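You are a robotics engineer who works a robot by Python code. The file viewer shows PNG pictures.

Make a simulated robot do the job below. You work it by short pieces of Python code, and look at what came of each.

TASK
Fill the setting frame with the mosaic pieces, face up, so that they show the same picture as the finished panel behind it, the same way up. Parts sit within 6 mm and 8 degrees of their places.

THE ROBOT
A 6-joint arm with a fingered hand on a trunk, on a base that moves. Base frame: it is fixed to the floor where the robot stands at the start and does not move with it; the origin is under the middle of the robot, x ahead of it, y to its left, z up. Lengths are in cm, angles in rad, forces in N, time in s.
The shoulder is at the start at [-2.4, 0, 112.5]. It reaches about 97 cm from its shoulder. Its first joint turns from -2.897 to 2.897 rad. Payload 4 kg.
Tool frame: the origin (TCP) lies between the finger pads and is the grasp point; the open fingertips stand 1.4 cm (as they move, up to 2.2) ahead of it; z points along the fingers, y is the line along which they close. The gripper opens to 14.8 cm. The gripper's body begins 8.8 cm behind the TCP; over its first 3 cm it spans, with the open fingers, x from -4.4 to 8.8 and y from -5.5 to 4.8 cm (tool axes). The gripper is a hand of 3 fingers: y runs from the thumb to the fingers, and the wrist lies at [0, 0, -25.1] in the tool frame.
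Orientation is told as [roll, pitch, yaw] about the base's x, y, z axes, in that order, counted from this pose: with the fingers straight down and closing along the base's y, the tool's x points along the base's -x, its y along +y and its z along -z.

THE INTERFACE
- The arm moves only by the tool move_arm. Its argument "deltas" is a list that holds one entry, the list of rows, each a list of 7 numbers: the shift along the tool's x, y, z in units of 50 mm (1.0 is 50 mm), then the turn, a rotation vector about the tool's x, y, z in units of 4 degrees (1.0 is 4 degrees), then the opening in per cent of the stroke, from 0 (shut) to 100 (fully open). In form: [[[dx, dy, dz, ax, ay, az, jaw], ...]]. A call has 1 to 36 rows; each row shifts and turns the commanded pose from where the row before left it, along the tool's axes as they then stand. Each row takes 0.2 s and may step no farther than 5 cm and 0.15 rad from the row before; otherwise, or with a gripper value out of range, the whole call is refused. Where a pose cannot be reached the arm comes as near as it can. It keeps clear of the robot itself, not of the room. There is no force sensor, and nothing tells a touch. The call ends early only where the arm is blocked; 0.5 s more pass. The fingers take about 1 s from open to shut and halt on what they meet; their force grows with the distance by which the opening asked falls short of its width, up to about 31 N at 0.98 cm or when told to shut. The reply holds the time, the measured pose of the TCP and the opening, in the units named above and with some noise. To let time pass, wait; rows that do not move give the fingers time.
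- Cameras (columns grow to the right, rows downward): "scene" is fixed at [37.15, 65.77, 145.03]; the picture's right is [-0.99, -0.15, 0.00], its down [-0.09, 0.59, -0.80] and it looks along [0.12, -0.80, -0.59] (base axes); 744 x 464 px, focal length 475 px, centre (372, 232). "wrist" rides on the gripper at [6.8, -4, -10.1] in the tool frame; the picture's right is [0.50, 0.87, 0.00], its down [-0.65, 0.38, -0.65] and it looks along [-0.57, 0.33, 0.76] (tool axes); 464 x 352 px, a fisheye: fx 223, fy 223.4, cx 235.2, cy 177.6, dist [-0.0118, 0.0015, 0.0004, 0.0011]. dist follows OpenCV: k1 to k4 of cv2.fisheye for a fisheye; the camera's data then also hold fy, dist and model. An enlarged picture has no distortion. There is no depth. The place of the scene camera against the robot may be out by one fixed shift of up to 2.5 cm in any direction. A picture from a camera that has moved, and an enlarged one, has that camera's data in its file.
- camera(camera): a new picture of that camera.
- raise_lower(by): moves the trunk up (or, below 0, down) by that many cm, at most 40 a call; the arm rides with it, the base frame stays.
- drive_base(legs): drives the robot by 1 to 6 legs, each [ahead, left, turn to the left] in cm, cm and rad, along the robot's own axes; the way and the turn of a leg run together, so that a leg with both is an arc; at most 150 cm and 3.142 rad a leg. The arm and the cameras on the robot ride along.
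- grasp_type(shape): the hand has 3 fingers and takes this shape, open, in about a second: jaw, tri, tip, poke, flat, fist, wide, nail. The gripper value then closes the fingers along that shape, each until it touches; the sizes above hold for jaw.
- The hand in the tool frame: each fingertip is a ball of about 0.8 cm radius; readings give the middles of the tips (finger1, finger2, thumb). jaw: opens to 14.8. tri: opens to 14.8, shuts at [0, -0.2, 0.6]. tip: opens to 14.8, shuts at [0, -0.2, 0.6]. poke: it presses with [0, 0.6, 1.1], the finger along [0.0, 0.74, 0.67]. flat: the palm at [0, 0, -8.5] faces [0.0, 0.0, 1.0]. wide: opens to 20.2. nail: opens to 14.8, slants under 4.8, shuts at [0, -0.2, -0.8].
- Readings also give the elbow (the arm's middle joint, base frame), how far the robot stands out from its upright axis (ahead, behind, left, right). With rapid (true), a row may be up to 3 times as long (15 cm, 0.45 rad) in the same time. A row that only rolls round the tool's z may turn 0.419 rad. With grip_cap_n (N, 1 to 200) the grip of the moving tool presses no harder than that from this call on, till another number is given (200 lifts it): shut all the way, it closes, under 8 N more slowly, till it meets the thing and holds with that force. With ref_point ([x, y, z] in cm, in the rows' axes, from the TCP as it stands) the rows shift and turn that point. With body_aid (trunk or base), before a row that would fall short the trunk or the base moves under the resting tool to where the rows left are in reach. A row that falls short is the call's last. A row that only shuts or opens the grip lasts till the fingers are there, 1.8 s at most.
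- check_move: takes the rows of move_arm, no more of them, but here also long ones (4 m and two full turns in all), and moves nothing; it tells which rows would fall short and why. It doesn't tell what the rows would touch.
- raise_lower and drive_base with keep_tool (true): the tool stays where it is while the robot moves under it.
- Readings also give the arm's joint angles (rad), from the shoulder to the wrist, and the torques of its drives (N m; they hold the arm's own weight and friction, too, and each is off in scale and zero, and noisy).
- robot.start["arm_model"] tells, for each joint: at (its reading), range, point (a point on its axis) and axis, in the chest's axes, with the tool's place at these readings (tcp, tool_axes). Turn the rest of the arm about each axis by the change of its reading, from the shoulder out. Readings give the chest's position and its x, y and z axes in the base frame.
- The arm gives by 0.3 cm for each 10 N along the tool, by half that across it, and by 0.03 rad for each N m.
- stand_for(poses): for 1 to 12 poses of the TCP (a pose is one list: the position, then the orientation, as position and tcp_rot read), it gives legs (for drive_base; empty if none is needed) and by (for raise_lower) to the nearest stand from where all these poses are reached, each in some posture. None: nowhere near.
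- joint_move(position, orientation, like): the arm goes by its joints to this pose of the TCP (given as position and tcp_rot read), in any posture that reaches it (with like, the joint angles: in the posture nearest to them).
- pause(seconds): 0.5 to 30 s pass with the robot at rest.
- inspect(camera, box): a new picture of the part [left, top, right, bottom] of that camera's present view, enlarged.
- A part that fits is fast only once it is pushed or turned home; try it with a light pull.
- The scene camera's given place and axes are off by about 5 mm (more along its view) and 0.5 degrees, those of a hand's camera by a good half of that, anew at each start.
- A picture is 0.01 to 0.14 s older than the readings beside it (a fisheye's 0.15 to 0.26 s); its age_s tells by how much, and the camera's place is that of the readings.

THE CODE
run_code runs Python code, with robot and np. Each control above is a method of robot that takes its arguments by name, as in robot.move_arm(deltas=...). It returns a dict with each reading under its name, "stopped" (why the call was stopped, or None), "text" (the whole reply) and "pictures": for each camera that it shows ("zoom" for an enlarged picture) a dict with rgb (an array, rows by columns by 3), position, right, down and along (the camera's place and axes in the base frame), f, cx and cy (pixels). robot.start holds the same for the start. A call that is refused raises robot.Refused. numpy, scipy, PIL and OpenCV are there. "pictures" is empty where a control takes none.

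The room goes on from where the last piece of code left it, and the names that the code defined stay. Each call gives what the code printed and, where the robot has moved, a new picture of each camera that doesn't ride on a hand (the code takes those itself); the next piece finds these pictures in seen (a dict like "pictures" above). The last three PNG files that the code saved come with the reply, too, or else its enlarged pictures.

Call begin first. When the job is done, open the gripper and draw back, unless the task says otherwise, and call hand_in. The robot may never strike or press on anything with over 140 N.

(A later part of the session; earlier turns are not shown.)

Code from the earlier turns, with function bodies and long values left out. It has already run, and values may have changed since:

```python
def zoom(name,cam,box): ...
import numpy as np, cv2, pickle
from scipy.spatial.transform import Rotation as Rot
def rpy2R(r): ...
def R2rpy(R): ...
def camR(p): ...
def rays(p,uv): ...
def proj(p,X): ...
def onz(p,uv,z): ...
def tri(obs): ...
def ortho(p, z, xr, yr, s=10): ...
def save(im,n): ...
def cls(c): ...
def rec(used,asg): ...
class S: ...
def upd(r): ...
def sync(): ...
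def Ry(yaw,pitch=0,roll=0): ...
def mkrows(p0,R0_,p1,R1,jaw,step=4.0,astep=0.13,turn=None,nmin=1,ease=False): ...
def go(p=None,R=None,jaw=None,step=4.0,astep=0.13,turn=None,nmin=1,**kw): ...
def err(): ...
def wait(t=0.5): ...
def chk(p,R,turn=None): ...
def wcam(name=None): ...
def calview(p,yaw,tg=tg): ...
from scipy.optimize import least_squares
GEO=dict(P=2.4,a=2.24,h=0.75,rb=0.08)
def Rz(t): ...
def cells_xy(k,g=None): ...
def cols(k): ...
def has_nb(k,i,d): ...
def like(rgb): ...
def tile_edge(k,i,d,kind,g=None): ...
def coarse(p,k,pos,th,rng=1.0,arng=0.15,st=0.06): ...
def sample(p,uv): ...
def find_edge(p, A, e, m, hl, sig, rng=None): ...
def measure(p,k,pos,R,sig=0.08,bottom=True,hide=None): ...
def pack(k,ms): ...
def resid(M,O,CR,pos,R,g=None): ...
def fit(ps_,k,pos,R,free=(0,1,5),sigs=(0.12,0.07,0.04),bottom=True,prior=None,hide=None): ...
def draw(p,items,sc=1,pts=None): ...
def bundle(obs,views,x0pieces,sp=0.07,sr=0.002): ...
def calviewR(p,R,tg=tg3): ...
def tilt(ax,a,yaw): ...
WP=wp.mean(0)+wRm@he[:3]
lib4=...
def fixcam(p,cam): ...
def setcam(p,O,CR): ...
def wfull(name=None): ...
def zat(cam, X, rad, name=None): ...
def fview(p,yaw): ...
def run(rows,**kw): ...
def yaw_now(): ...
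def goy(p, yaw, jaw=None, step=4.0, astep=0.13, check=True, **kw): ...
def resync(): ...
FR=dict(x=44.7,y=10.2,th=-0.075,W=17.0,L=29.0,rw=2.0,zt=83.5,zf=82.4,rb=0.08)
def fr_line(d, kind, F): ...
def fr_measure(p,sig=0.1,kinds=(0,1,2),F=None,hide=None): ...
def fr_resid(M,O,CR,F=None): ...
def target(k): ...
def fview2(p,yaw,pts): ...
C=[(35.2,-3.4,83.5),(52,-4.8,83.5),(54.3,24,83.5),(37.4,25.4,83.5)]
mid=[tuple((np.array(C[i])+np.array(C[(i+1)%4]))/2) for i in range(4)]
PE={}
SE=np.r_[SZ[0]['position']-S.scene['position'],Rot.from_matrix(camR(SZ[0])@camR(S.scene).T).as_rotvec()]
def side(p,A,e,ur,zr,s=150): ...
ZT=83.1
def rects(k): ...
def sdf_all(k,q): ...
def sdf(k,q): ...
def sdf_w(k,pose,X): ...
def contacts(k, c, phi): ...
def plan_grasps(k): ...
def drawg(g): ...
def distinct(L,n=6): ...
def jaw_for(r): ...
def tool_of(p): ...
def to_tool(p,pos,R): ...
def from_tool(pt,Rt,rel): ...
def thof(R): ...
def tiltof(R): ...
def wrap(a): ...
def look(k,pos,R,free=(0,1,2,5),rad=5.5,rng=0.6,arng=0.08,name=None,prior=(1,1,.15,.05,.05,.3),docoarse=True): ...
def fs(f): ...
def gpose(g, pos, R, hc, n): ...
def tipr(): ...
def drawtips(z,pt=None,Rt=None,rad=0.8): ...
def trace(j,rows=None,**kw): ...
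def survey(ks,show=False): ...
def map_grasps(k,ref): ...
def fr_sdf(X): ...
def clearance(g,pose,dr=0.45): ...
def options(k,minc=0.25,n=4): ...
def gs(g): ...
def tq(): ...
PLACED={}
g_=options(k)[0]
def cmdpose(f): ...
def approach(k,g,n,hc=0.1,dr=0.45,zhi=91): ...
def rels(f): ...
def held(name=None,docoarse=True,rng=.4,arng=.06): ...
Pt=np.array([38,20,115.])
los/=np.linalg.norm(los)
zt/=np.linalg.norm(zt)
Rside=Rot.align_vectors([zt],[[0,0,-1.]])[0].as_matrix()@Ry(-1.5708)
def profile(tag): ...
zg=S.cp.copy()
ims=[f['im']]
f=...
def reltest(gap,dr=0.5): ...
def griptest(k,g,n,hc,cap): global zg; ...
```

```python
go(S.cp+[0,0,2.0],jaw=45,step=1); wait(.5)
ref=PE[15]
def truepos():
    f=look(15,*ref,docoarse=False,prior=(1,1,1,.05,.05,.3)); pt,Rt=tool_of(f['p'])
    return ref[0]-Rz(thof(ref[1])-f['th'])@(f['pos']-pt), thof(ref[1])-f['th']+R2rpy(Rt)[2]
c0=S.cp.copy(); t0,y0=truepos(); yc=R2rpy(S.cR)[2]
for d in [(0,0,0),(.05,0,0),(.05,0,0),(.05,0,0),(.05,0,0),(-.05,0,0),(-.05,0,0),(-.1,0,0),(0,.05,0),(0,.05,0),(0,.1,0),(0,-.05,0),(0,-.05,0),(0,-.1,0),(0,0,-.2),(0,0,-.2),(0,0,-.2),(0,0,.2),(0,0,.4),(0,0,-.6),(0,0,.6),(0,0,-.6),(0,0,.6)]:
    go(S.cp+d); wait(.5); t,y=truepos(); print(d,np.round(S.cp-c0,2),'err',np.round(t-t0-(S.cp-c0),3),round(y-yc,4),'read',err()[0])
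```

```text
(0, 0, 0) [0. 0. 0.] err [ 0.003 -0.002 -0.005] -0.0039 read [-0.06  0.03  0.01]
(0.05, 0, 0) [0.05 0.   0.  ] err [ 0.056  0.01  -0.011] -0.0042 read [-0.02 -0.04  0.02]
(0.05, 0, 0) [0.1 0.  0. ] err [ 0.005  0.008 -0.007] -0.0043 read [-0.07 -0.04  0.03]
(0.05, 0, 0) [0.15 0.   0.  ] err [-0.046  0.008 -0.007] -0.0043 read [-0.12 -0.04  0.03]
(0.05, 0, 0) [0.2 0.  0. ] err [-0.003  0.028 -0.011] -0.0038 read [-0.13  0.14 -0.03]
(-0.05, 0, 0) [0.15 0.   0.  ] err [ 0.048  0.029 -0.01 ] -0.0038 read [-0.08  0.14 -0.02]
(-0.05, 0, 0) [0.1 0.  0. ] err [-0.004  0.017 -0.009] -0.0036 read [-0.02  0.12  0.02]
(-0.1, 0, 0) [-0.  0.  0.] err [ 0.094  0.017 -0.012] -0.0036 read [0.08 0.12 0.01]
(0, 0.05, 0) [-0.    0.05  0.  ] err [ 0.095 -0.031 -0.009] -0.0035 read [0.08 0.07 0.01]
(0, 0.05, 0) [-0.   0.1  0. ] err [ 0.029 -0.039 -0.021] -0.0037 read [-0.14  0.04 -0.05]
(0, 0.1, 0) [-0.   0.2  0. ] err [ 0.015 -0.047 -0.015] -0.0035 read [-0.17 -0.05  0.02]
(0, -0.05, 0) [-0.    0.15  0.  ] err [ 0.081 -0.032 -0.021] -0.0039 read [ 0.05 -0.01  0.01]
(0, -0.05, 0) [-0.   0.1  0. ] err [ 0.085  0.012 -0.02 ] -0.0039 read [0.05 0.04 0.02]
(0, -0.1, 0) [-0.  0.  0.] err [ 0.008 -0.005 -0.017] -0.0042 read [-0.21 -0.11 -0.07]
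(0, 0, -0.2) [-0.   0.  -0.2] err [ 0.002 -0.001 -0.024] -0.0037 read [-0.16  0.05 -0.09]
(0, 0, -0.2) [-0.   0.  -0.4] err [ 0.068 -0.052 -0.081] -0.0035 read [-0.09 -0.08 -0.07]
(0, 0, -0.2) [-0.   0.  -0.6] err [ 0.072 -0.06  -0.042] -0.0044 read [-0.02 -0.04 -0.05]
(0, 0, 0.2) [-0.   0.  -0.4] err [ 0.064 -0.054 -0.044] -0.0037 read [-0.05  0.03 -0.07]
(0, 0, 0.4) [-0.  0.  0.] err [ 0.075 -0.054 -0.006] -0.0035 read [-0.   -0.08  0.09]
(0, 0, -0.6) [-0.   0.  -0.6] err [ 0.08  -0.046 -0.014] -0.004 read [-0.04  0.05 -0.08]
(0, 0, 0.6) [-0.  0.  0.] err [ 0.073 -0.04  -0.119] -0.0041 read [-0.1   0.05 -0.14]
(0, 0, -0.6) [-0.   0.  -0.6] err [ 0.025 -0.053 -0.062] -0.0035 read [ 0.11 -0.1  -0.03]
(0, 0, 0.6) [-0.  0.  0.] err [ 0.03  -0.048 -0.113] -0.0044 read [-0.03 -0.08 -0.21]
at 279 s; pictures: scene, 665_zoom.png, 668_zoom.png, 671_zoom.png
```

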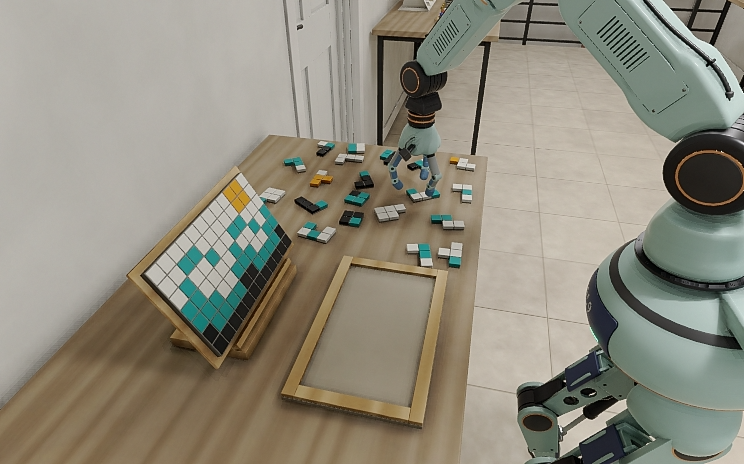

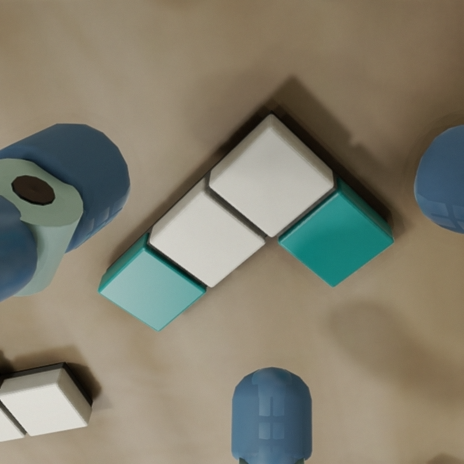

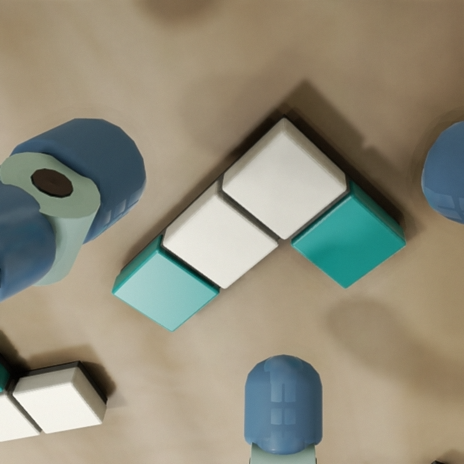

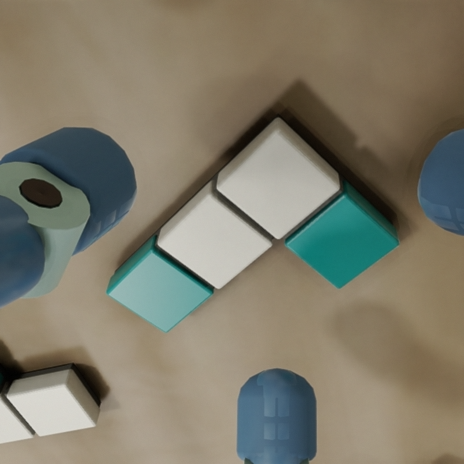

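```python
lib11 = r'''
def measure(p,k,pos,R,sig=0.08,bottom=True,hide=None):
    O=np.asarray(p['position']); out=[]; cl=cols(k); cx=cells_xy(k); CR=camR(p)
    for i in range(len(cx)):
        for d in range(4):
            nb=has_nb(k,i,d)
            for kind in (0,1):
                A0,e,n=tile_edge(k,i,d,kind); ew=R@e; nw=R@n
                for u in (-.76,-.38,0,.38,.76):
                    A=pos+R@(A0+e*u); v=A-O; v/=np.linalg.norm(v); fa=nw@v
                    if kind==0 and fa<-0.01: continue
                    if kind==1 and (fa>-0.2 or nb or not bottom or cl[i]=='K'): continue
                    m=np.cross(v,ew); m/=np.linalg.norm(m)
                    if m@(nw+R[:,2]*(1 if kind==0 else -1))<0: m=-m
                    E=A+m*GEO['rb']
                    if hide is not None and hide(E,O,k): continue
                    if kind==1:
                        q=R.T@(E-pos); vv=R.T@v; bad=False
                        for zz in (0,-0.35):
                            w=q+vv*(zz-q[2])/vv[2]
                            if (np.abs(cx-w[:2]).max(1)<1.35)[[j for j in range(len(cx)) if j!=i]].any(): bad=True
                        if bad: continue
                    f=find_edge(p,E,ew,m,0.16,sig)
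                    if f is None: continue
                    ss,pr,gr,px=f; thr=4
                    if cl[i]=='W': gs=-gr@np.array([.2,.3,.5])
                    elif cl[i]=='T': gs=np.maximum(-gr@np.array([0,.5,.5]),-gr@np.array([-.8,.4,.4]))
                    elif cl[i]=='O': gs=np.maximum(-gr@np.array([.6,.4,0]),-gr@np.array([.6,.1,-.7]))
                    else:
                        gs=gr@np.array([.33,.34,.33]); gs=np.abs(gs); thr=2.5
                    sc=gs*np.exp(-.5*(ss/(1.5*sig))**2)
                    j=sc.argmax()
                    while 0<j<len(ss)-1 and gs[j+1]>gs[j]: j+=1
                    while 0<j<len(ss)-1 and gs[j-1]>gs[j]: j-=1
                    if j==0 or j==len(ss)-1 or gs[j]*max(px,0.02)<thr: continue
                    if cl[i]=='K':
                        # the innermost clear step is the tile's edge
                        lo=max(1,j-int(0.16/(ss[1]-ss[0])))
                        for jj in range(lo,j):
                            if gs[jj]>=gs[jj-1] and gs[jj]>=gs[jj+1] and gs[jj]*max(px,0.02)>thr*1.5 and (gr[jj].sum()<0) and gr[j].sum()>0: j=jj; break
                    den=gs[j-1]-2*gs[j]+gs[j+1]; off=ss[j]+(ss[1]-ss[0])*(0.5*(gs[j-1]-gs[j+1])/den if den<0 else 0)
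                    ofs=max(0.12,2.5*px)
                    cc=sample(p,proj(p,E+m*np.array([off-ofs,off+ofs*.7])[:,None,None]+np.linspace(-.15,.15,3)[None,:,None]*ew)).mean(1)
                    r_,g_,b_=cc[0]
                    ok={'W':b_>90 and .78<b_/r_<1.07 and g_<1.06*r_,'T':g_>r_+22 and g_>b_-7,'O':b_<.5*r_ and r_>80,'K':r_<125 and abs(g_-r_)<14 and abs(b_-r_)<16}[cl[i]]
                    r_,g_,b_=cc[1]
                    if not ok or (b_>r_+12 and b_>g_+6): continue
                    X=E+m*off; ray=X-O; ray/=np.linalg.norm(ray)
                    out.append((i,d,kind,np.sign(np.cross(ray,ew)@m),CR.T@ray,proj(p,X),px))
    return out
def hand_spheres(pt,Rt):
    C=[]
    for t in S.tips:
        r=np.hypot(t[0],t[1]); u=np.r_[t[:2]/max(r,1e-6),0]; z=np.array([0,0,1.])
        ch=[((r+.3),t[2]+.05,1.0),(r+1.2,t[2]-1.0,1.1),(r+1.5,t[2]-1.7,1.0),(4.3+r*.42,-4.2,1.15),(3.7,-8.8,1.1)]
        for a,b in zip(ch[:-1],ch[1:]):
            n=int(np.ceil(np.hypot(a[0]-b[0],a[1]-b[1])/.6))
            for s in np.linspace(0,1,n+1):
                q=np.array(a)*(1-s)+np.array(b)*s; C.append(np.r_[pt+Rt@(u*q[0]+z*q[1]),q[2]])
    for zz,rr in ((-12,5.2),(-16,3.5),(-20,3.5),(-25,5)): C.append(np.r_[pt+Rt@np.array([0,0,zz]),rr])
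    return np.array(C)
def make_hide(pt,Rt,solids=()):
    C=hand_spheres(pt,Rt); cam=np.r_[pt+Rt@(WP*[1.1,1.1,1]+[0,0,-1]),2.6]
    def hide(E,O,k=None):
        v=O-E; L=np.linalg.norm(v); v=v/L
        CC=C if L<45 else np.vstack([C,cam])
        if L<45: CC=CC[:-4]
        w=CC[:,:3]-E; t=np.clip(w@v,0,L)
        if ((np.linalg.norm(w-t[:,None]*v,axis=1)<CC[:,3]-0.08)&(t>0.1)).any(): return True
        for j,pos,R in solids:
            if j==k: continue
            for zz in (0,-.55,-1.1):
                h=pos[2]+zz-E[2]
                if h>0.05 and sdf_w(j,(pos,R),E+v*h/v[2])<0.12: return True
        return False
    return hide
def joint(k,pos,R,free=range(6),prior=(1,1,.3,.04,.04,.3),others=None,use_scene=True,docoarse=False,bottom=True,fixo=0.02):
    """wrist camera pose (from rails and placed pieces) and pose of piece k, from both cameras"""
    others={j:v for j,v in (PLACED if others is None else others).items() if j!=k}
    zs=[zat('wrist',pos,5.5)]; pt,Rt=tool_of(zs[0])
    wide=zat('wrist',np.r_[pos[:2],83.7],11); zs.append(wide)
    u=np.array([pt[0],pt[1],0])-np.r_[zs[0]['position'][:2],0]; u/=np.linalg.norm(u); w=np.cross([0,0,1],u); c=np.r_[pt[:2],83.7]
    for q in (c+u*14,c+w*12+u*3,c-w*12+u*3,c-u*6): zs.append(zat('wrist',q,9))
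    sz=zat('scene',pos,6) if use_scene else None
    O0=zs[0]['position'].copy(); C0=camR(zs[0]); free=list(free)
    if docoarse:
        b=coarse(zs[0],k,np.array(pos,float),thof(R),rng=.6,arng=.1); pos=b[1]; R=Rz(b[2]-thof(R))@R
    f=fit(zs[0],k,pos,R,free=free,prior=prior,sigs=(.1,.05),bottom=bottom,hide=make_hide(pt,Rt,[(j,*v) for j,v in others.items()]))
    rel0=to_tool(zs[0],f['pos'],f['R']) if f else to_tool(zs[0],pos,R)
    p0=np.array(pos,float); Rp=R.copy(); xc=np.zeros(6); oth={j:(v[0].copy(),v[1].copy()) for j,v in others.items()}
    if f: pos,R=f['pos'],f['R']
    near=[j for j in oth if np.linalg.norm(oth[j][0][:2]-pt[:2])<15]
    for it,sig in enumerate((0.1,0.045)):
        pt,Rt=tool_of(zs[0]); hide=make_hide(pt,Rt,[(k,pos,R)]+[(j,*oth[j]) for j in oth])
        FM=[M for M in (fr_measure(z,sig,(0,2),hide=lambda E:hide(E,z['position'])) for z in zs) if M is not None]
        PM=[]
        for j in near:
            def inv(z):
                uv=proj(z,oth[j][0]); return (oth[j][0]-z['position'])@z['along']>2 and 0<uv[0]<464 and 0<uv[1]<464
            cand=[z for z in zs if inv(z)]
            for z in sorted(cand,key=lambda z:np.abs(proj(z,oth[j][0])-232).max())[:1]+([zs[0]] if np.linalg.norm(oth[j][0][:2]-pos[:2])<8 else []):
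                M=pack(j,measure(z,j,*oth[j],sig,False,hide))
                if M is not None: PM.append(M)
        KM=pack(k,measure(zs[0],k,pos,R,0.045,bottom,hide))
        SM=pack(k,measure(sz,k,pos,R,sig if it==0 else .06,bottom,hide)) if sz else None
        def unp(x):
            O=O0+x[:3]; CR=Rot.from_rotvec(x[3:6]).as_matrix()@C0
            d=np.zeros(6); d[free]=x[6:6+len(free)]
            o=x[6+len(free):].reshape(-1,3)
            return O,CR,p0+d[:3],Rot.from_rotvec(d[3:]).as_matrix()@Rp,{j:(others[j][0]+[a[0],a[1],0],Rz(a[2])@others[j][1]) for j,a in zip(near,o)},d,o
        def parts(x):
            O,CR,a,b,oo,d,o=unp(x); wt=lambda M:1/np.maximum(1,M['px']/0.02)
            r=dict(fr=[fr_resid(M,O,CR)*wt(M) for M in FM],pl=[resid(M,O,CR,*oo[M['k']])*wt(M) for M in PM],
                   w=[resid(KM,O,CR,a,b)*wt(KM)] if KM else [],s=[resid(SM,sz['position'],camR(sz),a,b)*wt(SM)] if SM else [])
            return r,np.r_[x[:3]/.07,x[3:6]/.002,d/np.array(prior)]*0.015,(o/np.array([fixo,fixo,fixo/4])).ravel()*0.015
        def fn(x):
            r,a,b=parts(x); return np.concatenate(r['fr']+r['pl']+r['w']+r['s']+[a,b])
        if it==0:
            d=np.r_[pos-p0,Rot.from_matrix(R@Rp.T).as_rotvec()]; x=np.r_[np.zeros(6),d[free],np.zeros(3*len(near))]
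            x=least_squares(fn,x,loss='soft_l1',f_scale=0.03,x_scale='jac').x
        o_=least_squares(fn,x,loss='cauchy',f_scale=0.025,x_scale='jac'); x=o_.x
        O,CR,pos,R,oo,d,_=unp(x); oth.update(oo)
        for z in zs: setcam(z,O,CR)
    r,_,_=parts(x); st={a:(int((np.abs(np.concatenate(v))<.035).sum()),len(np.concatenate(v))) for a,v in r.items() if v}
    sd=np.sqrt(np.diag(np.linalg.pinv(o_.jac.T@o_.jac)))*0.015
    pt,Rt=tool_of(zs[0])
    im=draw(zs[0],[(k,pos,R)]+[(j,*oth[j],(0,0,255)) for j in near],1,KM['uv'] if KM else None)
    if sz: im=np.hstack([im,draw(sz,[(k,pos,R)],1,SM['uv'] if SM else None)[:,90:654]])
    return dict(k=k,pos=pos,R=R,th=thof(R),rel=to_tool(zs[0],pos,R),pt=pt,Rt=Rt,st=st,sd=sd[6:6+len(free)],cam=x[:6],oth={j:oth[j] for j in near},im=im,p=zs[0])
def ferr(k,pos,R):
    d=Rz(FR['th']).T@(pos-target(k)); return d,wrap(thof(R)-FR['th'])
def js(f):
    d,a=ferr(f['k'],f['pos'],f['R'])
    return 'k%d d %s a %.3f tilt %s st %s sd %s cam %s'%(f['k'],np.round(d,2),a,np.round(np.degrees(f['R'][:2,2]),1),f['st'],np.round(f['sd'][:3],3),np.round(f['cam'][:3],2))
'''
open('lib11.py','w').write(lib11); exec(lib11)
go(S.cp+[0,0,6],step=2)
SZ=[zat('scene',X,7) for X in C+mid]; ob=[M for M in (fr_measure(z,.06,(0,2)) for z in SZ) if M is not None]
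O=SZ[0]['position']; CR=camR(SZ[0])
o=least_squares(lambda x:np.concatenate([fr_resid(M,O+x[:3],Rot.from_rotvec(x[3:6]).as_matrix()@CR) for M in ob]+[x*np.array([.3]*3+[30]*3)]),np.zeros(6),loss='soft_l1',f_scale=.02,x_scale='jac')
print(o.x.round(4),np.median(np.abs(o.fun)),len(o.fun))
SE=np.r_[O+o.x[:3]-S.scene['position'],Rot.from_matrix(Rot.from_rotvec(o.x[3:]).as_matrix()@CR@camR(S.scene).T).as_rotvec()]
ims=[]
for k in (4,9,11,12,17,13):
    z=zat('scene',PE[k][0],6); f=fit(z,k,*PE[k]); print(fs(f),np.round(f['pos']-PE[k][0],2)); ims.append(draw(z,[],1,f['Ms'][0][1]['uv'])[70:400,170:570])
save(np.vstack([np.hstack(ims[:3]),np.hstack(ims[3:])]),'a')
```

```text
[-0.019   0.0256  0.051   0.      0.      0.0004] 0.0012308864995756895 174
k4 pos [ 65.53 -25.4   83.09] th -2.221 tilt 0.0 n 45/45 med 0.009 [ 0.04 -0.05  0.  ]
k9 pos [ 54.82 -21.34  83.09] th 3.054 tilt 0.0 n 50/50 med 0.006 [ 0.02 -0.04  0.  ]
k11 pos [ 54.77 -38.62  83.09] th -1.181 tilt 0.0 n 37/40 med 0.009 [ 0.04 -0.08  0.  ]
k12 pos [ 49.94 -52.6   83.09] th -0.328 tilt 0.0 n 37/41 med 0.008 [ 0.06 -0.07  0.  ]
k17 pos [ 32.02 -11.67  83.09] th -1.627 tilt 0.0 n 65/65 med 0.002 [-0.   -0.04  0.  ]
k13 pos [ 38.24 -10.78  83.1 ] th -2.977 tilt 0.0 n 44/44 med 0.004 [ 0.01 -0.02  0.  ]
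at 280 s; pictures: scene, a.png
```

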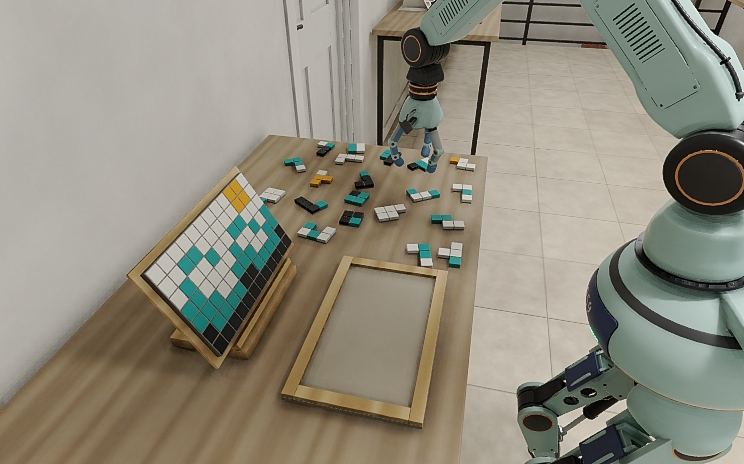

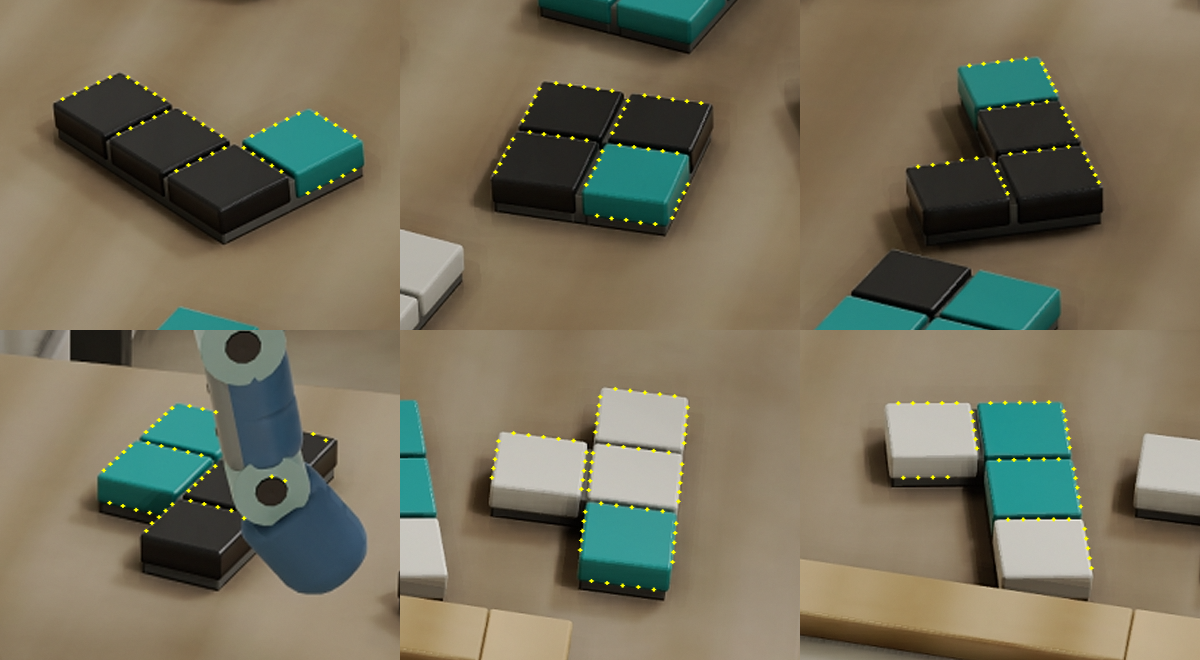

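```python
lib12 = r'''
def q7of(p,yaw):
    r=S.r['robot x, y, heading']; ch=np.array(S.r['chest position'])
    az=np.arctan2(p[1]-ch[1],p[0]-ch[0]-3)
    return -(yaw-az+1.58)
def yaw_opts(k,g):
    out=[]
    for n in range(-5,5):
        p,yw=gpose(g,*PE[k],0,n)
        if abs(q7of(p,yw))>2.7: continue
        for m in (-1,0,1):
            y2=yw+wrap(FR['th']-thof(PE[k][1]))+2*np.pi*m
            if abs(q7of(target(k),y2))>2.7: continue
            cd=np.degrees(wrap(y2+np.radians(209)))
            out.append((n,round(yw,2),round(y2,2),round(np.degrees(wrap(yw+np.radians(209)))),round(cd)))
    return sorted(out,key=lambda o:(abs(o[4]-95)<40)*3+abs(o[2]-o[1])/3+(abs(o[4])<40)*.5)
def heldw(docoarse=False):
    pos,R=from_tool(S.cp,S.cR,S.rel); p=zat('wrist',pos,5.5); pt,Rt=tool_of(p); pos,R=from_tool(pt,Rt,S.rel)
    if docoarse:
        b=coarse(p,S.k,pos,thof(R),rng=.7,arng=.2); pos=b[1]; R=Rz(b[2]-thof(R))@R
    f=fit(p,S.k,pos,R,free=range(6),prior=(1,1,.3,.05,.05,.3),hide=make_hide(pt,Rt),sigs=(.15,.1,.06,.04))
    f['p']=p; f['rel']=S.rel=to_tool(p,f['pos'],f['R']); f['im']=draw(p,[(S.k,f['pos'],f['R'])],1,f['Ms'][0][1]['uv']); return f
def pick(k,g,n,hc=0.25,cap=15,zhi=90):
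    f=approach(k,g,n,hc=hc,zhi=zhi); print(' open',rels(f)); S.rel=f['rel']; S.zg=S.cp.copy(); ims=[f['im']]
    go(jaw=0,grip_cap_n=cap); wait(.7); print(' shut',S.w,tipr(),tq())
    if S.w<1.5: print('lost on closing'); return False
    f=heldw(); print('  ',fs(f),rels(f)); ims.append(f['im'])
    for dz in (0.3,0.7):
        go(S.cp+[0,0,dz],step=0.25); wait(1); print(' lift',S.w,tipr(),tq())
        if S.w<1.5: print('lost'); save(np.hstack(ims),'a'); return False
        f=heldw(); print('  ',fs(f),rels(f))
    wait(3); f=heldw(); print(' rest',S.w,fs(f),rels(f)); ims.append(f['im']); save(np.hstack(ims),'a')
    return S.w>1.5
'''
open('lib12.py','w').write(lib12); exec(lib12)
k=18; g_=options(k)[0]; print(gs(g_),yaw_opts(k,g_))
yo=yaw_opts(k,g_)[0]
ok=pick(k,g_,yo[0],hc=0.2); zat('scene',S.cp,6,'b')
```

```text
FCF dev[-15  -5  15] r3.59 cost3.4 [(-1, np.float64(-3.8), np.float64(-0.87), -8, 159), (0, np.float64(-1.7), np.float64(1.23), 112, -81), (1, np.float64(0.39), np.float64(-2.96), -128, 39)]
 hover k18 pos [ 33.45 -23.13  83.04] th -3.009 tilt 0.0 n 54/55 med 0.003 moved [ 0.   -0.04 -0.05]
 down k18 pos [ 33.3  -23.04  83.13] th -3.010 tilt 0.0 n 54/55 med 0.003 off [-0.02  0.02 -0.12] 0.004 dtq -0.74
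 corr off [-0.   -0.09 -0.03]
 open rel [ 0.82 -0.29  0.83] yaw 0.790 tilt [-0.3  0.2]
 shut 4.8 (array([2.95, 2.93, 2.77]), array([0.39, 0.45, 0.38])) -13.31
   k18 pos [ 33.39 -23.1   83.03] th -3.013 tilt 0.8 n 42/45 med 0.003 rel [ 0.86 -0.51  1.09] yaw 0.785 tilt [-0.1  0.9]
 lift 4.77 (array([2.95, 2.93, 2.77]), array([0.39, 0.45, 0.38])) -15.84
   k18 pos [ 33.4  -23.09  83.03] th -3.014 tilt 0.8 n 43/45 med 0.002 rel [ 0.85 -0.53  1.1 ] yaw 0.784 tilt [-0.1  0.8]
 lift 4.74 (array([2.95, 2.78, 2.87]), array([0.39, 0.36, 0.46])) -17.4
   k18 pos [ 33.61 -22.86  83.72] th -3.015 tilt 0.4 n 42/45 med 0.004 rel [ 0.87 -0.6   1.1 ] yaw 0.785 tilt [0.1 0.5]
 rest 4.74 k18 pos [ 33.61 -22.85  83.72] th -3.015 tilt 0.4 n 43/45 med 0.004 rel [ 0.87 -0.6   1.1 ] yaw 0.785 tilt [0.  0.5]
at 296 s; pictures: scene, a.png, b.png
```

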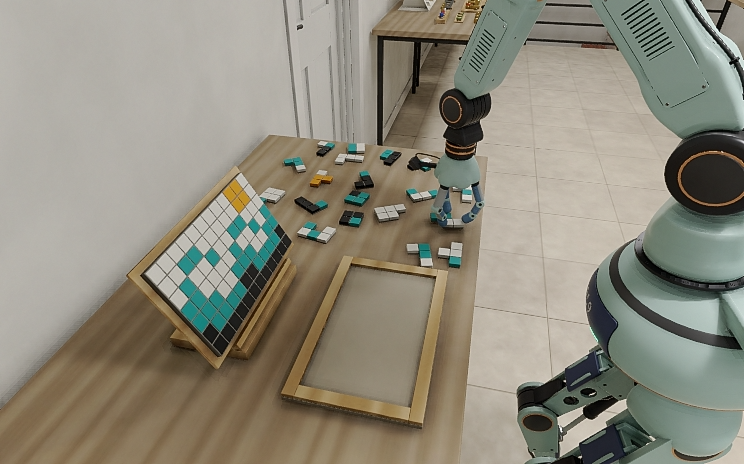

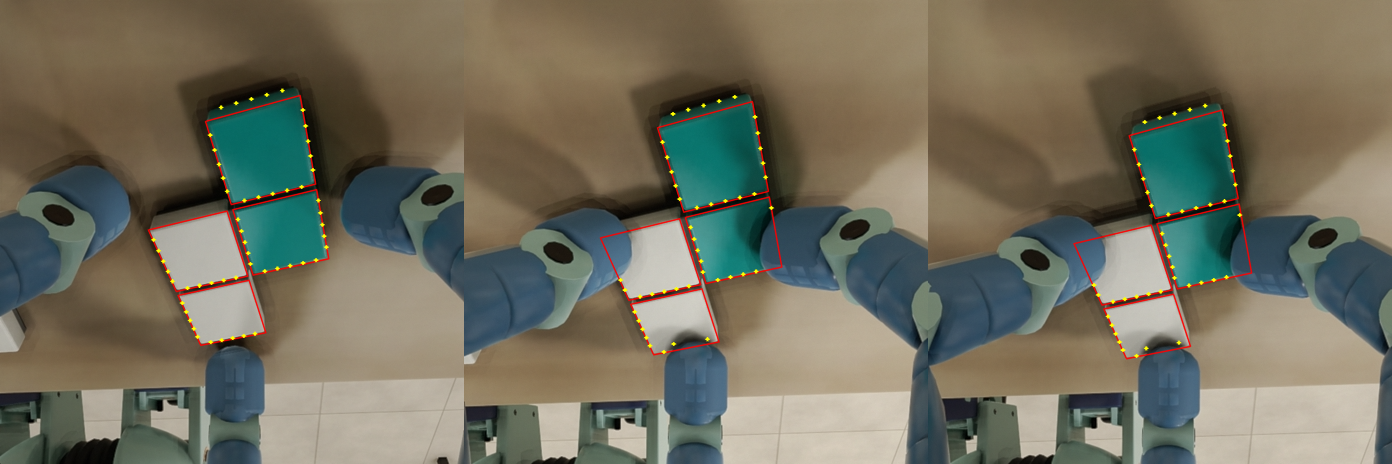

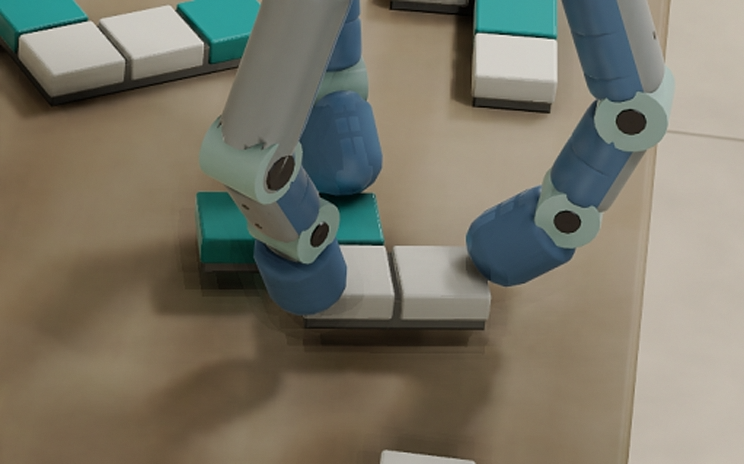

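```python
lib13 = r'''
def carry(k,y2,z=87.6,via=None):
    go(np.r_[S.cp[:2],z],step=0.8)
    Rt=Ry(y2); off=Rt@S.rel[0]; p=np.r_[target(k)[:2]-off[:2],z]
    if via is not None: goy(np.r_[via[:2],z],via[2],step=1.8,astep=0.09)
    goy(p,y2,step=1.8,astep=0.09); wait(.5)
    assert S.w>1.5,'lost'
def meas(**kw):
    pos,R=from_tool(S.cp,S.cR,S.rel); p=wfull(); pos,R=from_tool(*tool_of(p),S.rel)
    f=joint(S.k,pos,R,**kw); S.rel=f['rel']; S.f=f; return f
def steer(f,ztop,bias=(0,0,0),step=0.5,level=True,gain=1.0):
    k=f['k']; des=np.r_[(target(k)+Rz(FR['th'])@[bias[0],bias[1],0])[:2],ztop]
    dR=Rz(FR['th']+bias[2])@f['R'].T if level else Rz(wrap(FR['th']+bias[2]-f['th']))
    d=des-f['pos']; d[:2]*=gain
    go(S.cp+d+(np.eye(3)-dR)@(f['pos']-f['pt']),dR@S.cR,step=step,astep=0.05); wait(.5)
def surf(X,rad):
    q=(X[:2]-[FR['x'],FR['y']])@Rz(FR['th'])[:2,:2]; h=82.8
    def lift(d,top): return top-(0 if d<0.35 else (5 if d>rad else 0.9*(1-np.sqrt(max(0,1-((d-.35)/(rad-.35))**2)))))
    h=max(h,lift(min(FR['W']/2-abs(q[0]),FR['L']/2-abs(q[1])),83.6))
    for j,v in PLACED.items():
        if j!=S.k: h=max(h,lift(float(sdf_w(j,v,X)),83.9))
    return h
def low_top(f,dr=0.45):
    # lowest height of the piece's top that leaves the opening fingertips clear
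    z=[]; ro=S.g['r'].max()+dr
    for t in S.tips:
        r=np.hypot(t[0],t[1]); u=np.r_[t[:2]/r,0]
        for rr in np.linspace(r,ro+.15,4):
            X=f['pt']+f['Rt']@(u*(rr+.4)+[0,0,1.58]); z.append(f['pos'][2]+surf(X,1.25)+0.04-X[2])
    return max(max(z),83.93)
def maxerr(f,bias=(0,0,0)):
    d,a=ferr(f['k'],f['pos'],f['R']); c=cells_xy(f['k']); a=a-bias[2]
    return np.abs(d[:2]-bias[:2]+np.c_[-c[:,1],c[:,0]]*a).max()
def align(ztop=85.3,bias=(0,0,0),tol=0.06,n=5):
    f=meas(); print(' high',js(f))
    for i in range(n):
        steer(f,ztop,bias,step=.6,gain=1.0 if i<2 else .8); f=meas(); print(' hover',js(f))
        if maxerr(f,bias)<tol and tiltof(f['R'])<0.8: break
    save(f['im'],'a'); return f
'''
open('lib13.py','w').write(lib13); exec(lib13)
carry(k,yo[2]); f=heldw(); print(fs(f),rels(f),S.w)
f=align(); print(low_top(f))
```

```text
k18 pos [42.82 17.55 86.18] th -0.091 tilt 1.1 n 48/49 med 0.004 rel [ 0.81 -0.61  1.26] yaw 0.780 tilt [-0.9 -0.5] 4.71
 high k18 d [-0.02 -0.11  2.33] a -0.007 tilt [-0.6  0. ] st {'fr': (295, 295), 'w': (49, 50), 's': (21, 21)} sd [0.01  0.013 0.016] cam [-0.06  0.02 -0.02]
 hover k18 d [-0.09  0.05  1.5 ] a 0.001 tilt [-0.4 -0. ] st {'fr': (298, 298), 'w': (48, 49), 's': (19, 19)} sd [0.009 0.014 0.016] cam [-0.06 -0.03  0.05]
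 hover k18 d [-0.01  0.07  1.41] a 0.001 tilt [0.1 0.1] st {'fr': (298, 298), 'w': (48, 49), 's': (20, 20)} sd [0.01  0.015 0.017] cam [-0.1  -0.03  0.17]
 hover k18 d [ 0.01 -0.02  1.4 ] a 0.001 tilt [0.1 0. ] st {'fr': (291, 291), 'w': (48, 49), 's': (21, 21)} sd [0.01  0.015 0.017] cam [-0.23 -0.04  0.13]
83.93
at 308 s; pictures: scene, a.png
```

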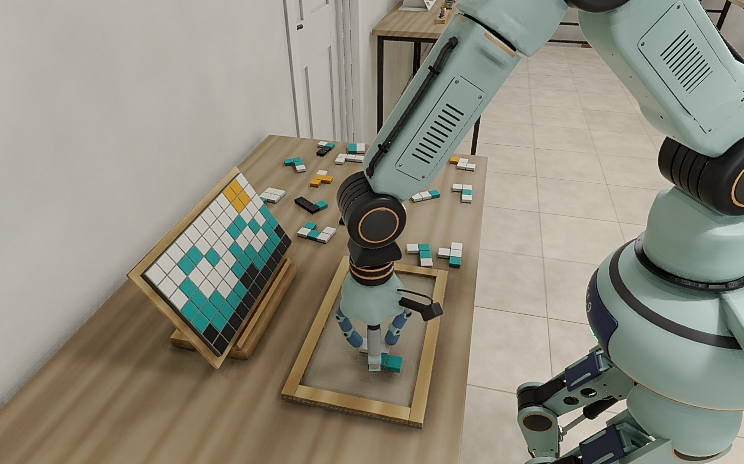

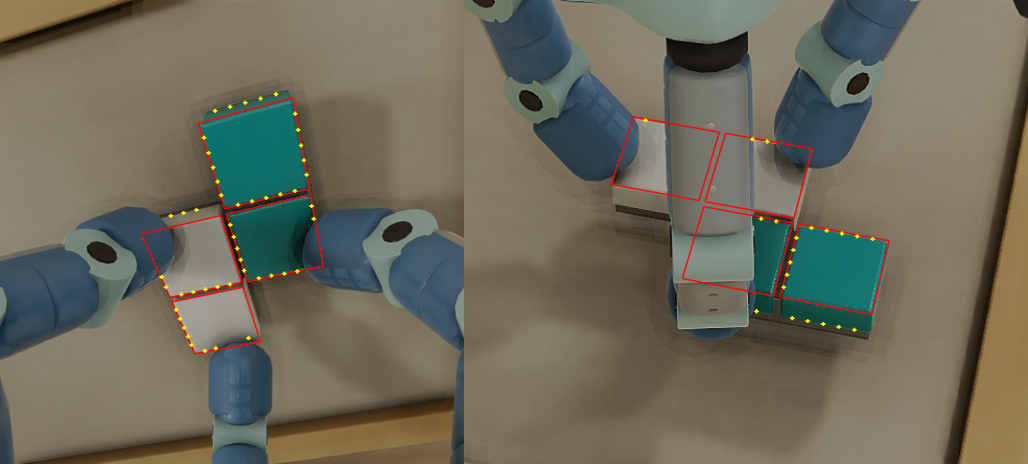

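```python
lib14 = r'''
def release(dr=0.45,up=2.5):
    k=S.k; f0=S.f
    go(jaw=jaw_for(S.g['r'].max()+dr)); wait(.5); t=tq()
    go(S.cp+[0,0,up],step=0.6); wait(.5)
    return check(k,np.r_[f0['pos'][:2],83.9],Rz(f0['th']))
def check(k,pos,R,docoarse=True):
    f=joint(k,pos,R,prior=(1,1,.3,.06,.06,.3),docoarse=docoarse,bottom=False,fixo=0.1); print(' set',js(f)); save(f['im'],'b')
    flat=abs(f['pos'][2]-83.9)<0.08 and tiltof(f['R'])<1.3
    if flat:
        f=joint(k,np.r_[f['pos'][:2],83.9],Rz(f['th']),free=(0,1,5),bottom=False,fixo=0.1); print(' flat',js(f))
    for j,v in f['oth'].items():
        d=v[0]-PLACED[j][0]
        if np.abs(d).max()>0.04: print('  moved',j,np.round(d,2))
        PLACED[j]=v
    PLACED[k]=(f['pos'],f['R']); f['flat']=flat; return f
'''
open('lib14.py','w').write(lib14); exec(lib14)
steer(f,84.3); f=meas(); print(js(f),rels(f),tq())
steer(f,83.93,step=.3); f=meas(); print(js(f),rels(f),tq())
f=release()
```

```text
k18 d [0.01 0.01 0.48] a -0.001 tilt [ 0.2 -0.1] st {'fr': (309, 309), 'w': (47, 48), 's': (20, 20)} sd [0.01  0.015 0.017] cam [-0.17  0.01  0.04] rel [ 0.85 -0.63  1.17] yaw 0.781 tilt [-0.3 -0.7] -19.99
Traceback (most recent call last):
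  File "code40", line 21, in <module>
    steer(f,83.93,step=.3); f=meas(); print(js(f),rels(f),tq())
                              ~~~~^^
Refused: -6.436611800800506 is not a number from 0 to 352
at 310 s; pictures: scene, 766_zoom.png, 767_zoom.png, 771_zoom.png
```

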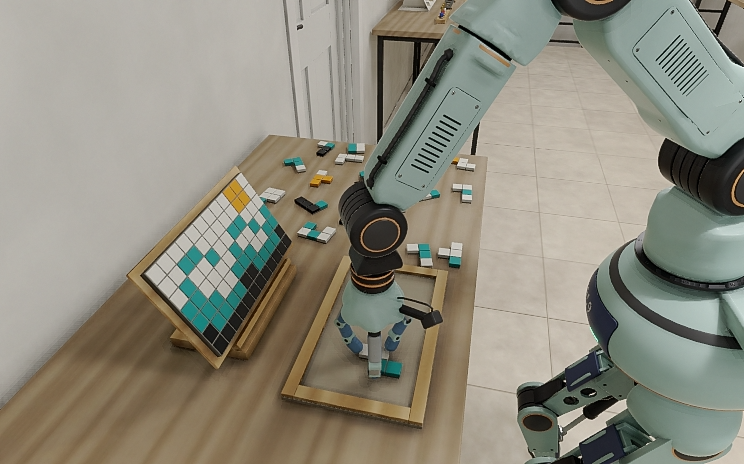

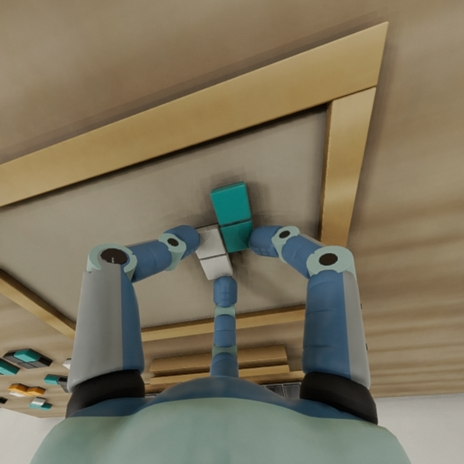

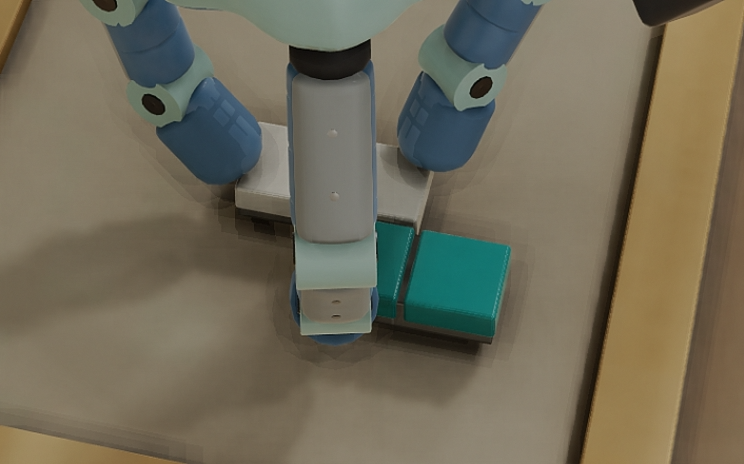

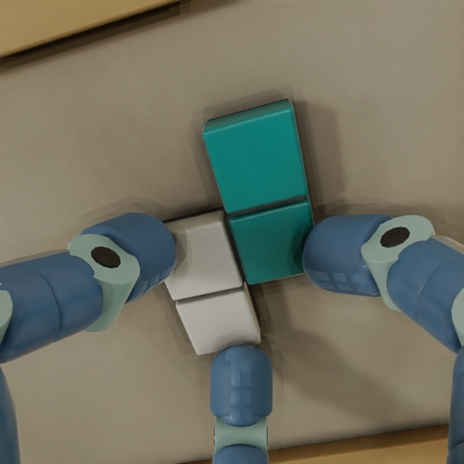

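```python
lib4=lib4.replace("    hx=half*(744/464","    half=min(half,125)\n    hx=half*(744/464"); exec(lib4)
f=meas(); print(js(f),rels(f),tq())
f=release()
```

```text
k18 d [ 0.   -0.    0.03] a -0.001 tilt [-0.1 -0.2] st {'fr': (232, 232), 'w': (45, 46), 's': (20, 20)} sd [0.01  0.014 0.016] cam [-0.06 -0.02  0.  ] rel [ 0.85 -0.63  1.16] yaw 0.780 tilt [-0.1 -0.6] -18.69
 set k18 d [-0.01 -0.03  0.03] a -0.003 tilt [-0.3 -0. ] st {'fr': (216, 216), 'w': (50, 50), 's': (21, 21)} sd [0.007 0.012 0.015] cam [-0.11 -0.14 -0.03]
 flat k18 d [-0.   -0.05  0.  ] a -0.004 tilt [0. 0.] st {'fr': (219, 219), 'w': (50, 50), 's': (22, 22)} sd [0.006 0.007 0.002] cam [-0.12 -0.15 -0.03]
at 314 s; pictures: scene, b.png
```

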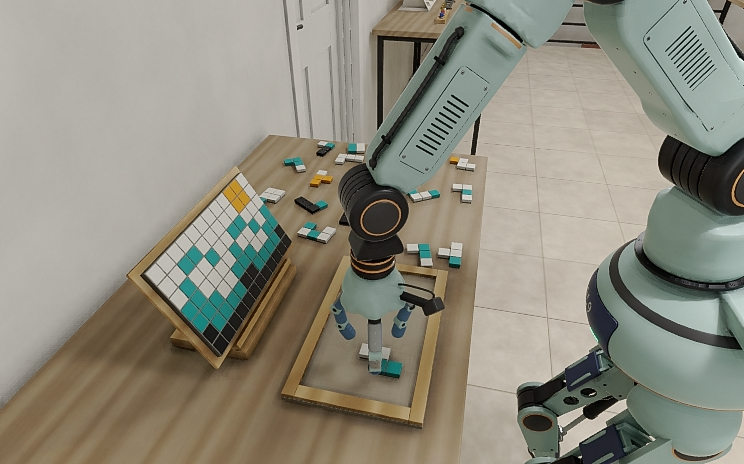

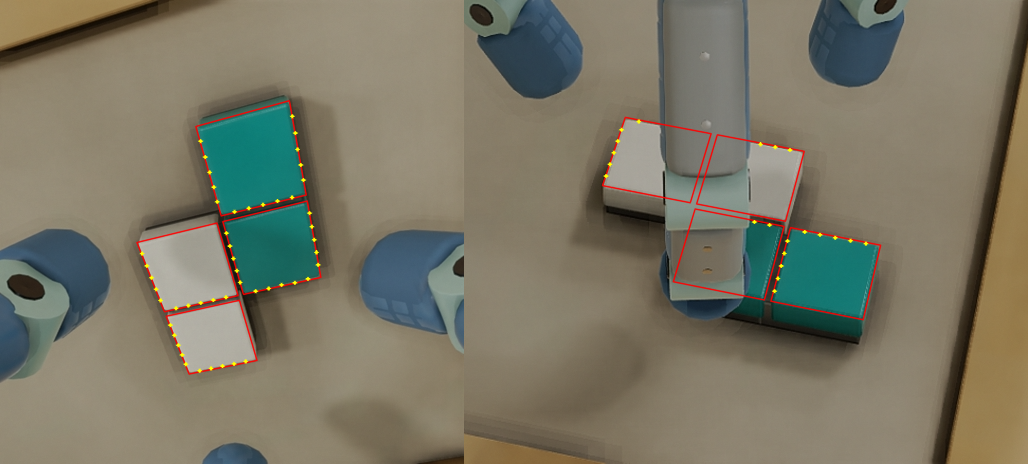

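```python
def mkgrasp(k,c,phi,r=None):
    c=np.array(c,float); rr,q,u,d,n=contacts(k,c[None],np.array([phi])); 
    return dict(k=k,c=c,phi=phi,r=rr[0],q=q[0],dev=np.zeros(3),typ='man',cost=0)
def tgrasp(k):
    cx=cells_xy(k); mid=cx[np.linalg.norm(cx,axis=1).argmin()]; u=-mid/np.linalg.norm(mid)
    return mkgrasp(k,mid+u*0.72,np.arctan2(-u[1],-u[0])%(2*np.pi/3))
k=17; g_=tgrasp(k); print(g_['r'],clearance(g_,PE[k],0.35),yaw_opts(k,g_)); save(drawg(g_),'c')
yo=yaw_opts(k,g_)[0]
ok=pick(k,g_,yo[0],hc=0.15); zat('scene',S.cp,6,'b')
```

```text
[2.4  2.4  2.64] 1.0452273320870369 [(0, np.float64(-1.63), np.float64(-0.08), 116, -156), (1, np.float64(0.47), np.float64(-4.27), -124, -36), (-1, np.float64(-3.72), np.float64(-2.17), -4, 84)]
 hover k17 pos [ 32.09 -11.78  83.04] th -1.627 tilt 0.0 n 44/44 med 0.002 moved [ 0.07 -0.15 -0.05]
 down k17 pos [ 32.01 -11.69  83.13] th -1.627 tilt 0.0 n 45/45 med 0.003 off [-0.05 -0.02 -0.08] -0.004 dtq -1.29
 corr off [-0.05 -0.02  0.03]
 open rel [-0.03 -0.17  0.72] yaw 0.005 tilt [-0.1  0.2]
 shut 2.56 (array([1.84, 1.84, 2.33]), array([0.52, 0.6 , 0.57])) -15.1
   k17 pos [ 32.1  -11.51  83.17] th -1.625 tilt 0.4 n 34/34 med 0.001 rel [ 0.01 -0.08  0.76] yaw 0.008 tilt [ 0.2 -0.1]
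 lift 2.5 (array([1.92, 1.81, 2.19]), array([0.5 , 0.57, 0.59])) -14.26
   k17 pos [ 31.99 -11.59  83.05] th -1.628 tilt 0.3 n 32/32 med 0.001 rel [ 0.01 -0.09  1.04] yaw 0.005 tilt [0.1 0. ]
 lift 2.45 (array([1.75, 1.7 , 1.89]), array([0.51, 0.52, 0.51])) -15.39
   k17 pos [ 31.98 -11.65  83.68] th -1.626 tilt 3.3 n 28/30 med 0.003 rel [ 0.09 -0.34  1.08] yaw 0.006 tilt [ 1.3 -2.9]
 rest 2.45 k17 pos [ 31.97 -11.65  83.66] th -1.627 tilt 3.5 n 30/31 med 0.002 rel [ 0.09 -0.34  1.1 ] yaw 0.005 tilt [ 1.3 -3.2]
at 330 s; pictures: scene, c.png, a.png, b.png
```

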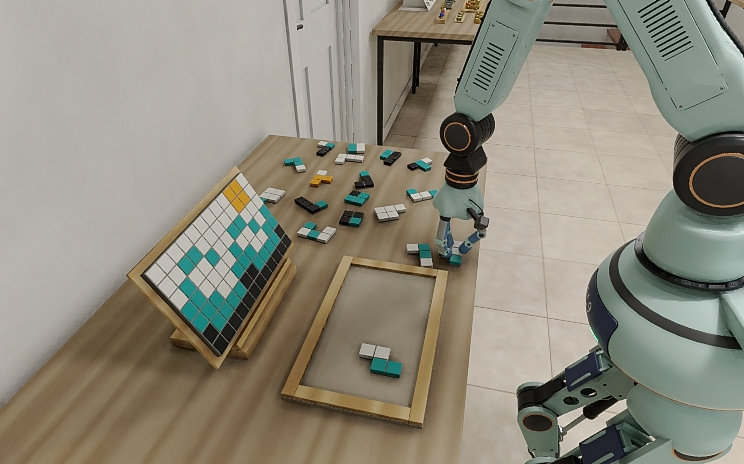

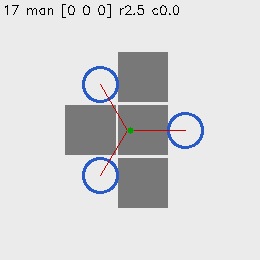

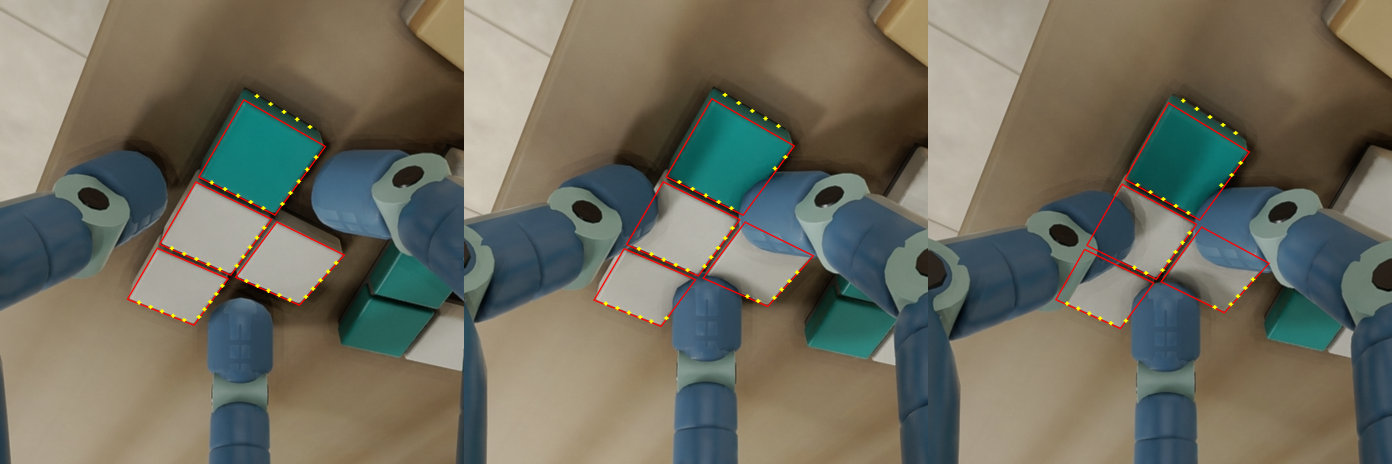

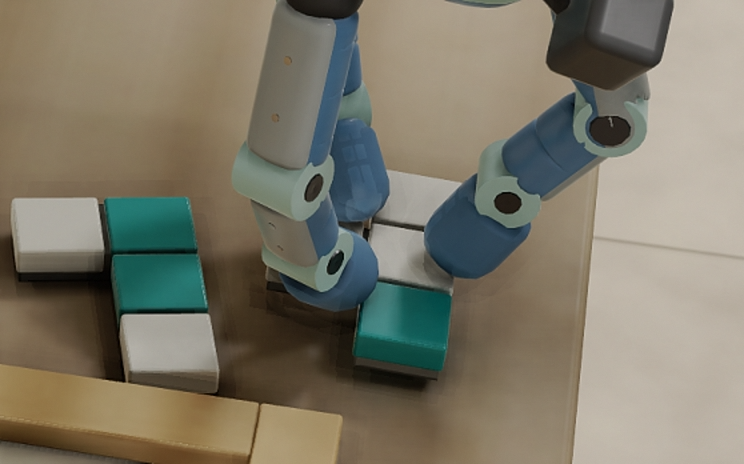

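```python
lib15 = r'''
def insert(f,bias=(0,0,0),tol=0.07):
    zl=low_top(f); t0=tq(); print(' low top',round(zl,2),'tq',t0)
    z=f['pos'][2]
    for zz in (84.85,84.4,zl):
        zz=max(zz,zl)
        if zz>z-0.08: continue
        r0=f['rel'][0].copy()
        steer(f,zz,bias,step=.25); f=meas(); z=f['pos'][2]; print(' in',js(f),'dtq',round(tq()-t0,1),'drel',np.round(f['rel'][0]-r0,2))
        if (z-zz>0.2 or tiltof(f['R'])>2.2) and zz>84.0: save(f['im'],'a'); print('BLOCKED?'); return f,False
    if maxerr(f,bias)>tol and abs(tq()-t0)<1.5:
        steer(f,zl,bias,step=.25); f=meas(); print(' in',js(f),'dtq',round(tq()-t0,1))
    save(f['im'],'a'); return f,True
'''
open('lib15.py','w').write(lib15); exec(lib15)
carry(k,yo[2]); f=heldw(); print(fs(f),rels(f),S.w)
f=align(); f,ok=insert(f)
```

```text
k17 pos [46.12 -2.35 86.26] th -0.071 tilt 3.6 n 31/33 med 0.003 rel [ 0.02 -0.27  1.25] yaw 0.008 tilt [ 0.2 -3.6] 2.44
 high k17 d [-0.01 -0.01  2.45] a 0.009 tilt [ 0.1 -3. ] st {'fr': (130, 130), 'w': (31, 32), 's': (17, 17)} sd [0.01  0.009 0.01 ] cam [-0.14 -0.07  0.06]
 hover k17 d [0.07 0.1  1.36] a 0.001 tilt [-0.1 -0.1] st {'fr': (200, 200), 'w': (31, 32), 's': (19, 19)} sd [0.01  0.009 0.01 ] cam [-0.09 -0.11  0.18]
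 hover k17 d [-0.01 -0.03  1.46] a 0.000 tilt [-0.1 -0.1] st {'fr': (197, 197), 'w': (31, 32), 's': (19, 19)} sd [0.01  0.009 0.01 ] cam [ 0.02 -0.08  0.1 ]
 low top 83.93 tq -18.9
 in k17 d [-0.01 -0.03  0.92] a 0.000 tilt [-0.  -0.2] st {'fr': (235, 235), 'w': (31, 32), 's': (19, 19)} sd [0.01  0.008 0.01 ] cam [-0.13 -0.05  0.1 ] dtq -0.5 drel [-0.    0.    0.01]
 in k17 d [-0.06  0.03  0.52] a -0.000 tilt [0.4 0.3] st {'fr': (238, 238), 'w': (31, 32), 's': (19, 19)} sd [0.009 0.008 0.009] cam [-0.09 -0.11  0.04] dtq -0.7 drel [-0.  0.  0.]
 in k17 d [ 0.04 -0.09  0.03] a 0.002 tilt [-0.2 -0.1] st {'fr': (222, 222), 'w': (31, 32), 's': (14, 14)} sd [0.009 0.008 0.01 ] cam [-0.03  0.    0.14] dtq -0.4 drel [-0.    0.01  0.01]
 in k17 d [0.01 0.05 0.02] a 0.000 tilt [-0.  -0.1] st {'fr': (228, 228), 'w': (32, 33), 's': (14, 14)} sd [0.009 0.008 0.01 ] cam [-0.15 -0.11  0.07] dtq -0.2
at 343 s; pictures: scene, a.png
```

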